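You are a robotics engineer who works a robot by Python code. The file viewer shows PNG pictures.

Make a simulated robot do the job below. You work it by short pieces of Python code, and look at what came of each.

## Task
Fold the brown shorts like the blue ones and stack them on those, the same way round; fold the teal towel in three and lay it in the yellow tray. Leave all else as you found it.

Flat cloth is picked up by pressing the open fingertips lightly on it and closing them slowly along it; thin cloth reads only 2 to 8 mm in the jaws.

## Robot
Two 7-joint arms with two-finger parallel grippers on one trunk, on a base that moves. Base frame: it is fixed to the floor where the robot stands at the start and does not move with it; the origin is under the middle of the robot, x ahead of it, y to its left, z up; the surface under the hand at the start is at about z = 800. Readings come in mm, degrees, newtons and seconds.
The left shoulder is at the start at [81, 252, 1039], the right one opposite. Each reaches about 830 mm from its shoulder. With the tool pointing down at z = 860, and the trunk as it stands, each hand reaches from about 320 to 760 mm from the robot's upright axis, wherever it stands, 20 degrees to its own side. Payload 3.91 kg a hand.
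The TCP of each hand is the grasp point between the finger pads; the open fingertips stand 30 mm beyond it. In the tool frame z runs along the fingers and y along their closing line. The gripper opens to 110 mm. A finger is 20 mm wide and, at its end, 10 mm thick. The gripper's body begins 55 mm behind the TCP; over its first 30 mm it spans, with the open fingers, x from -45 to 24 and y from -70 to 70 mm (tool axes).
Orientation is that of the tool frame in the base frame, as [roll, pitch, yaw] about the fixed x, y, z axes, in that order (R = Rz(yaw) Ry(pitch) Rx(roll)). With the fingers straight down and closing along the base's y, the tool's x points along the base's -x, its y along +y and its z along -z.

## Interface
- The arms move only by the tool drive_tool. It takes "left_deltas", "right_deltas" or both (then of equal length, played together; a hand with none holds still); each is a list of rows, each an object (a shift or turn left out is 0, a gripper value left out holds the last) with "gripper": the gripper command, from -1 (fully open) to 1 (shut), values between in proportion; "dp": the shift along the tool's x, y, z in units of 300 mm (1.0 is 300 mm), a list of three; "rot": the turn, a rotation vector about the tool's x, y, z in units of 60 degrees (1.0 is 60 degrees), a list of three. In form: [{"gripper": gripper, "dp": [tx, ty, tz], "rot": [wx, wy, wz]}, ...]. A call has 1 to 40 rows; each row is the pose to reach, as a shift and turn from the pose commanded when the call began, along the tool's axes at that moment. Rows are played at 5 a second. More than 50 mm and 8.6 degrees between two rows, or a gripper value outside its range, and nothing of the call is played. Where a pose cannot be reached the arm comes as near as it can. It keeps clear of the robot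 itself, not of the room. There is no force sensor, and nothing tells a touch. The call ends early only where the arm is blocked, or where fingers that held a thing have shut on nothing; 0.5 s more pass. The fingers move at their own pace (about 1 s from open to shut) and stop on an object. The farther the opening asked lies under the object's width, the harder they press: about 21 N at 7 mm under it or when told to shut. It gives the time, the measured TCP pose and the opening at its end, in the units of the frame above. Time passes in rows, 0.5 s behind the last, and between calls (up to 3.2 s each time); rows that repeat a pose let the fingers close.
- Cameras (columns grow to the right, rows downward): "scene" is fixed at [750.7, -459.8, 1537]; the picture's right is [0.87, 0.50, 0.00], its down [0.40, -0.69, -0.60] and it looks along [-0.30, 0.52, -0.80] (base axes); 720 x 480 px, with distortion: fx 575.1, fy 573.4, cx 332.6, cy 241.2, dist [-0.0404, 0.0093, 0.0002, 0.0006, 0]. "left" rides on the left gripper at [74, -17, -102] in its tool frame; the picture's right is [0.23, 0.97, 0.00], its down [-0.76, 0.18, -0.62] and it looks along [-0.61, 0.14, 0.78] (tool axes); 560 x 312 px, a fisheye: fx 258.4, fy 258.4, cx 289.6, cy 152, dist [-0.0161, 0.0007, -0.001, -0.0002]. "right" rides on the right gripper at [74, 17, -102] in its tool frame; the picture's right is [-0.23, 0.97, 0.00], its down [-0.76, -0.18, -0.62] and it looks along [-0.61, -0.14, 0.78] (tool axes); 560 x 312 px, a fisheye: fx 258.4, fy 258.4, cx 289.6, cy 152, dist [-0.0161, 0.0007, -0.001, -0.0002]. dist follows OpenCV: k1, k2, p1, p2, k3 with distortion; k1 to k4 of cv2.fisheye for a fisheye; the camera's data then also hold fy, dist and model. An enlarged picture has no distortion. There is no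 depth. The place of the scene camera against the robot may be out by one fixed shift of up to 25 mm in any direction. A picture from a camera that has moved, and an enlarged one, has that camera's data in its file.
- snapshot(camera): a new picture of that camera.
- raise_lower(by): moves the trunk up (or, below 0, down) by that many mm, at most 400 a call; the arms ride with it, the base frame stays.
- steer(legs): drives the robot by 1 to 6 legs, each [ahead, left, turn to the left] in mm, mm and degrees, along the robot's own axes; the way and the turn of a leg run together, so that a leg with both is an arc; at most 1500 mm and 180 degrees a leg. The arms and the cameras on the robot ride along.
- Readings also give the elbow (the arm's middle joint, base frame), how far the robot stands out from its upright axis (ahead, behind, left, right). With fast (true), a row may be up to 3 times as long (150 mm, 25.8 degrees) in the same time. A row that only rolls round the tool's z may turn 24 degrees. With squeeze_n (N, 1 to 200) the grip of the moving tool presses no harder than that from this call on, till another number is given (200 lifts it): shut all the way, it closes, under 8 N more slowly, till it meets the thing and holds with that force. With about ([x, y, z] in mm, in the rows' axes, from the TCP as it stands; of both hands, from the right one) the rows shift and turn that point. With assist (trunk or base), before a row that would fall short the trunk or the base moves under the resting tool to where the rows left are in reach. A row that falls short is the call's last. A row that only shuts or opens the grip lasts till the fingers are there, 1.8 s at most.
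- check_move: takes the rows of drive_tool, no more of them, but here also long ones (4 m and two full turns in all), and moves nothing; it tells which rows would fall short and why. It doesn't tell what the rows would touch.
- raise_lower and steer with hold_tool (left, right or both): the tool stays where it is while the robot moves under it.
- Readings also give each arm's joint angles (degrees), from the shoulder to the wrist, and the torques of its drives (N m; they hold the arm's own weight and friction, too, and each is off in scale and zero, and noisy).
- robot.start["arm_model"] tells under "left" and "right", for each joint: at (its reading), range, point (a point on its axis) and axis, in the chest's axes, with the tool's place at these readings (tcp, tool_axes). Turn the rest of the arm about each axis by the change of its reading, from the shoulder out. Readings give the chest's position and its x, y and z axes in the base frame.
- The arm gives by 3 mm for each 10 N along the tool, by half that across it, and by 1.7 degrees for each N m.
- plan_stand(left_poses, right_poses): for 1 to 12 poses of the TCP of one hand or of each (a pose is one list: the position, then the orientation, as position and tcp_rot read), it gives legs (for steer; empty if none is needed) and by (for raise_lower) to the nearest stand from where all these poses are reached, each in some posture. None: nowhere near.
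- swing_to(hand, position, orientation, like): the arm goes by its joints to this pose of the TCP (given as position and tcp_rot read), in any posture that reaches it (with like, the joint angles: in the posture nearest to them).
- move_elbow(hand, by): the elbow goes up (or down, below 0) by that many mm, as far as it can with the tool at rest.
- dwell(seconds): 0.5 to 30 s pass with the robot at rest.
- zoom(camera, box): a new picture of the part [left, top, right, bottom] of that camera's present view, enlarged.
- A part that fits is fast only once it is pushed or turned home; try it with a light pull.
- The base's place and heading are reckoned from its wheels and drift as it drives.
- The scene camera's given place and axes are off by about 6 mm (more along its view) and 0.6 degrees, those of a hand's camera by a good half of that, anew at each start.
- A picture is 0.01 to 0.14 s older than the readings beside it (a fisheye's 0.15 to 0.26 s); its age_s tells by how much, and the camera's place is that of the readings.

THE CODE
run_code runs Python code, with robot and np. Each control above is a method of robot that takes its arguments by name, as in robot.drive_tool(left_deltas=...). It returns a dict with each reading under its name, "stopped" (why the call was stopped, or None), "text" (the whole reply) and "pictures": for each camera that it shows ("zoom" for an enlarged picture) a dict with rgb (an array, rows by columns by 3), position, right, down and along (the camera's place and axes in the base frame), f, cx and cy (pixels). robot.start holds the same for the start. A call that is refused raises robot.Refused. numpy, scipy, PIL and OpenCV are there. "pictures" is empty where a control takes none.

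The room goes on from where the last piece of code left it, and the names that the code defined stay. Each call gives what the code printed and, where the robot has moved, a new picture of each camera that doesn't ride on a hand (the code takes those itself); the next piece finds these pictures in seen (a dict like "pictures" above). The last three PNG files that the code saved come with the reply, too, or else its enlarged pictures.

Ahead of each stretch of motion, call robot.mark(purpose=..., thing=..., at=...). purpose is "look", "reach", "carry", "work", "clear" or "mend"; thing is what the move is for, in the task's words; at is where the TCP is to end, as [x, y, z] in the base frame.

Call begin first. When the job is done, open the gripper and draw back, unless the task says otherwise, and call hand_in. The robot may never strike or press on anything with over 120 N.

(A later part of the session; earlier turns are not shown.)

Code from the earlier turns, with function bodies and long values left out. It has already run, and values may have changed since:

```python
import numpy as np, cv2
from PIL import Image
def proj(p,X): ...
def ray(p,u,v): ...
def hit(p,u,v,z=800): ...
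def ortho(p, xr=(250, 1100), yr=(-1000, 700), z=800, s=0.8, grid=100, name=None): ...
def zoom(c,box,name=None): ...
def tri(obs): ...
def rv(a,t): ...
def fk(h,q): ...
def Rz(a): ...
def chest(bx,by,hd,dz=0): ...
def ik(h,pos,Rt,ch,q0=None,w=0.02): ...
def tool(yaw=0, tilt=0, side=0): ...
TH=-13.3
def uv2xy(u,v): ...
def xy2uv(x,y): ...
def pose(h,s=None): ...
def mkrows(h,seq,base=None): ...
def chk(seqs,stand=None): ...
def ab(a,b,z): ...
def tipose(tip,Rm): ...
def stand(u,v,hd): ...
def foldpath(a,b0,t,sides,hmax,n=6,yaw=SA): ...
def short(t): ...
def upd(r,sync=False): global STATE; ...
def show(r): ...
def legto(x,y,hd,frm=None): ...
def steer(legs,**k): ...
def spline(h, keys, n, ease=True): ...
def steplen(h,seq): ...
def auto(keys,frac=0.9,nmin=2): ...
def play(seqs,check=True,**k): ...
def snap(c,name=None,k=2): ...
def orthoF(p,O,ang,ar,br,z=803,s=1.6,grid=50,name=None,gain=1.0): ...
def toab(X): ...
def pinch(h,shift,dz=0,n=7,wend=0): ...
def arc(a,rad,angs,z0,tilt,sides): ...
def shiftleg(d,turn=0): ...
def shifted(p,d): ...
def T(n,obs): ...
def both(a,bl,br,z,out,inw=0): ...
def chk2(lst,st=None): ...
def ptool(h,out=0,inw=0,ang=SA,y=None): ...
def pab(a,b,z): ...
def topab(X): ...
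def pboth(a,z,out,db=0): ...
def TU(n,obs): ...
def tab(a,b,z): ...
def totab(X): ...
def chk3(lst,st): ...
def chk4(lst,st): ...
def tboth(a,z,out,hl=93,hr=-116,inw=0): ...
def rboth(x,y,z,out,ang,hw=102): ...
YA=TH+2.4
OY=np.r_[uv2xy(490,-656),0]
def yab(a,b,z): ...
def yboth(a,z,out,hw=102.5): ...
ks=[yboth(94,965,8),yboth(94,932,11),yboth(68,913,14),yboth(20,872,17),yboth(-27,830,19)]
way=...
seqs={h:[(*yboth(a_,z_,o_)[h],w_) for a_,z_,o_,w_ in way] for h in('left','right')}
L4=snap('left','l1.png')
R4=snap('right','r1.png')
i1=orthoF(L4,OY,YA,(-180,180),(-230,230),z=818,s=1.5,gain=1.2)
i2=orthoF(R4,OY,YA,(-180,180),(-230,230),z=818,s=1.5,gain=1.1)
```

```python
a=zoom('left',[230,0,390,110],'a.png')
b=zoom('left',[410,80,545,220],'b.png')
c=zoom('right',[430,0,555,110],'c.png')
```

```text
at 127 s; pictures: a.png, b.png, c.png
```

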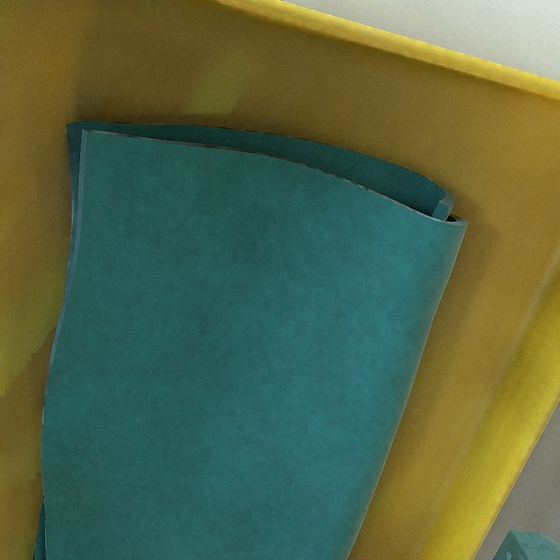

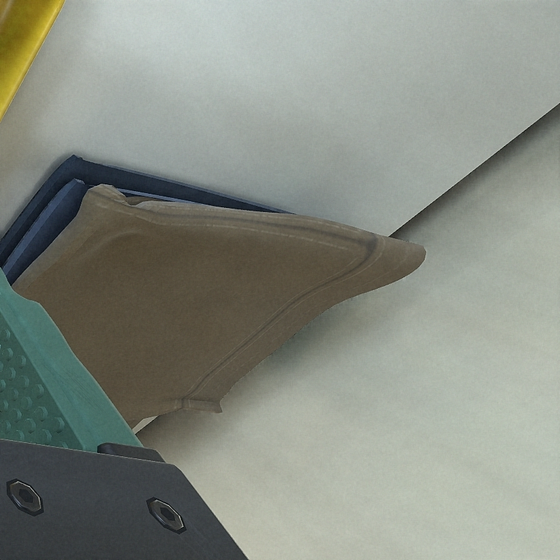

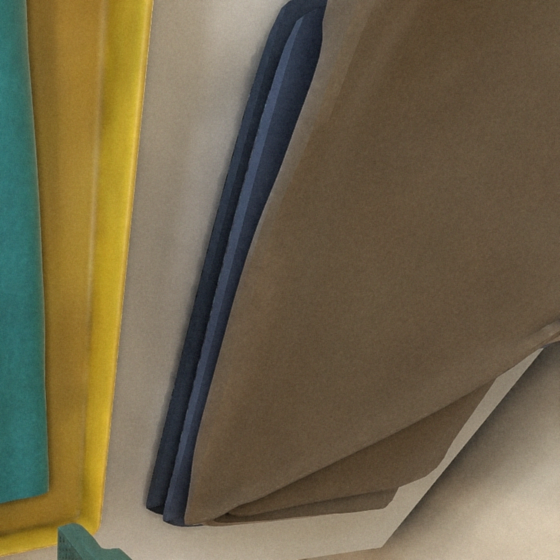

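Request:
hand_in()

```text
Handed in.
```

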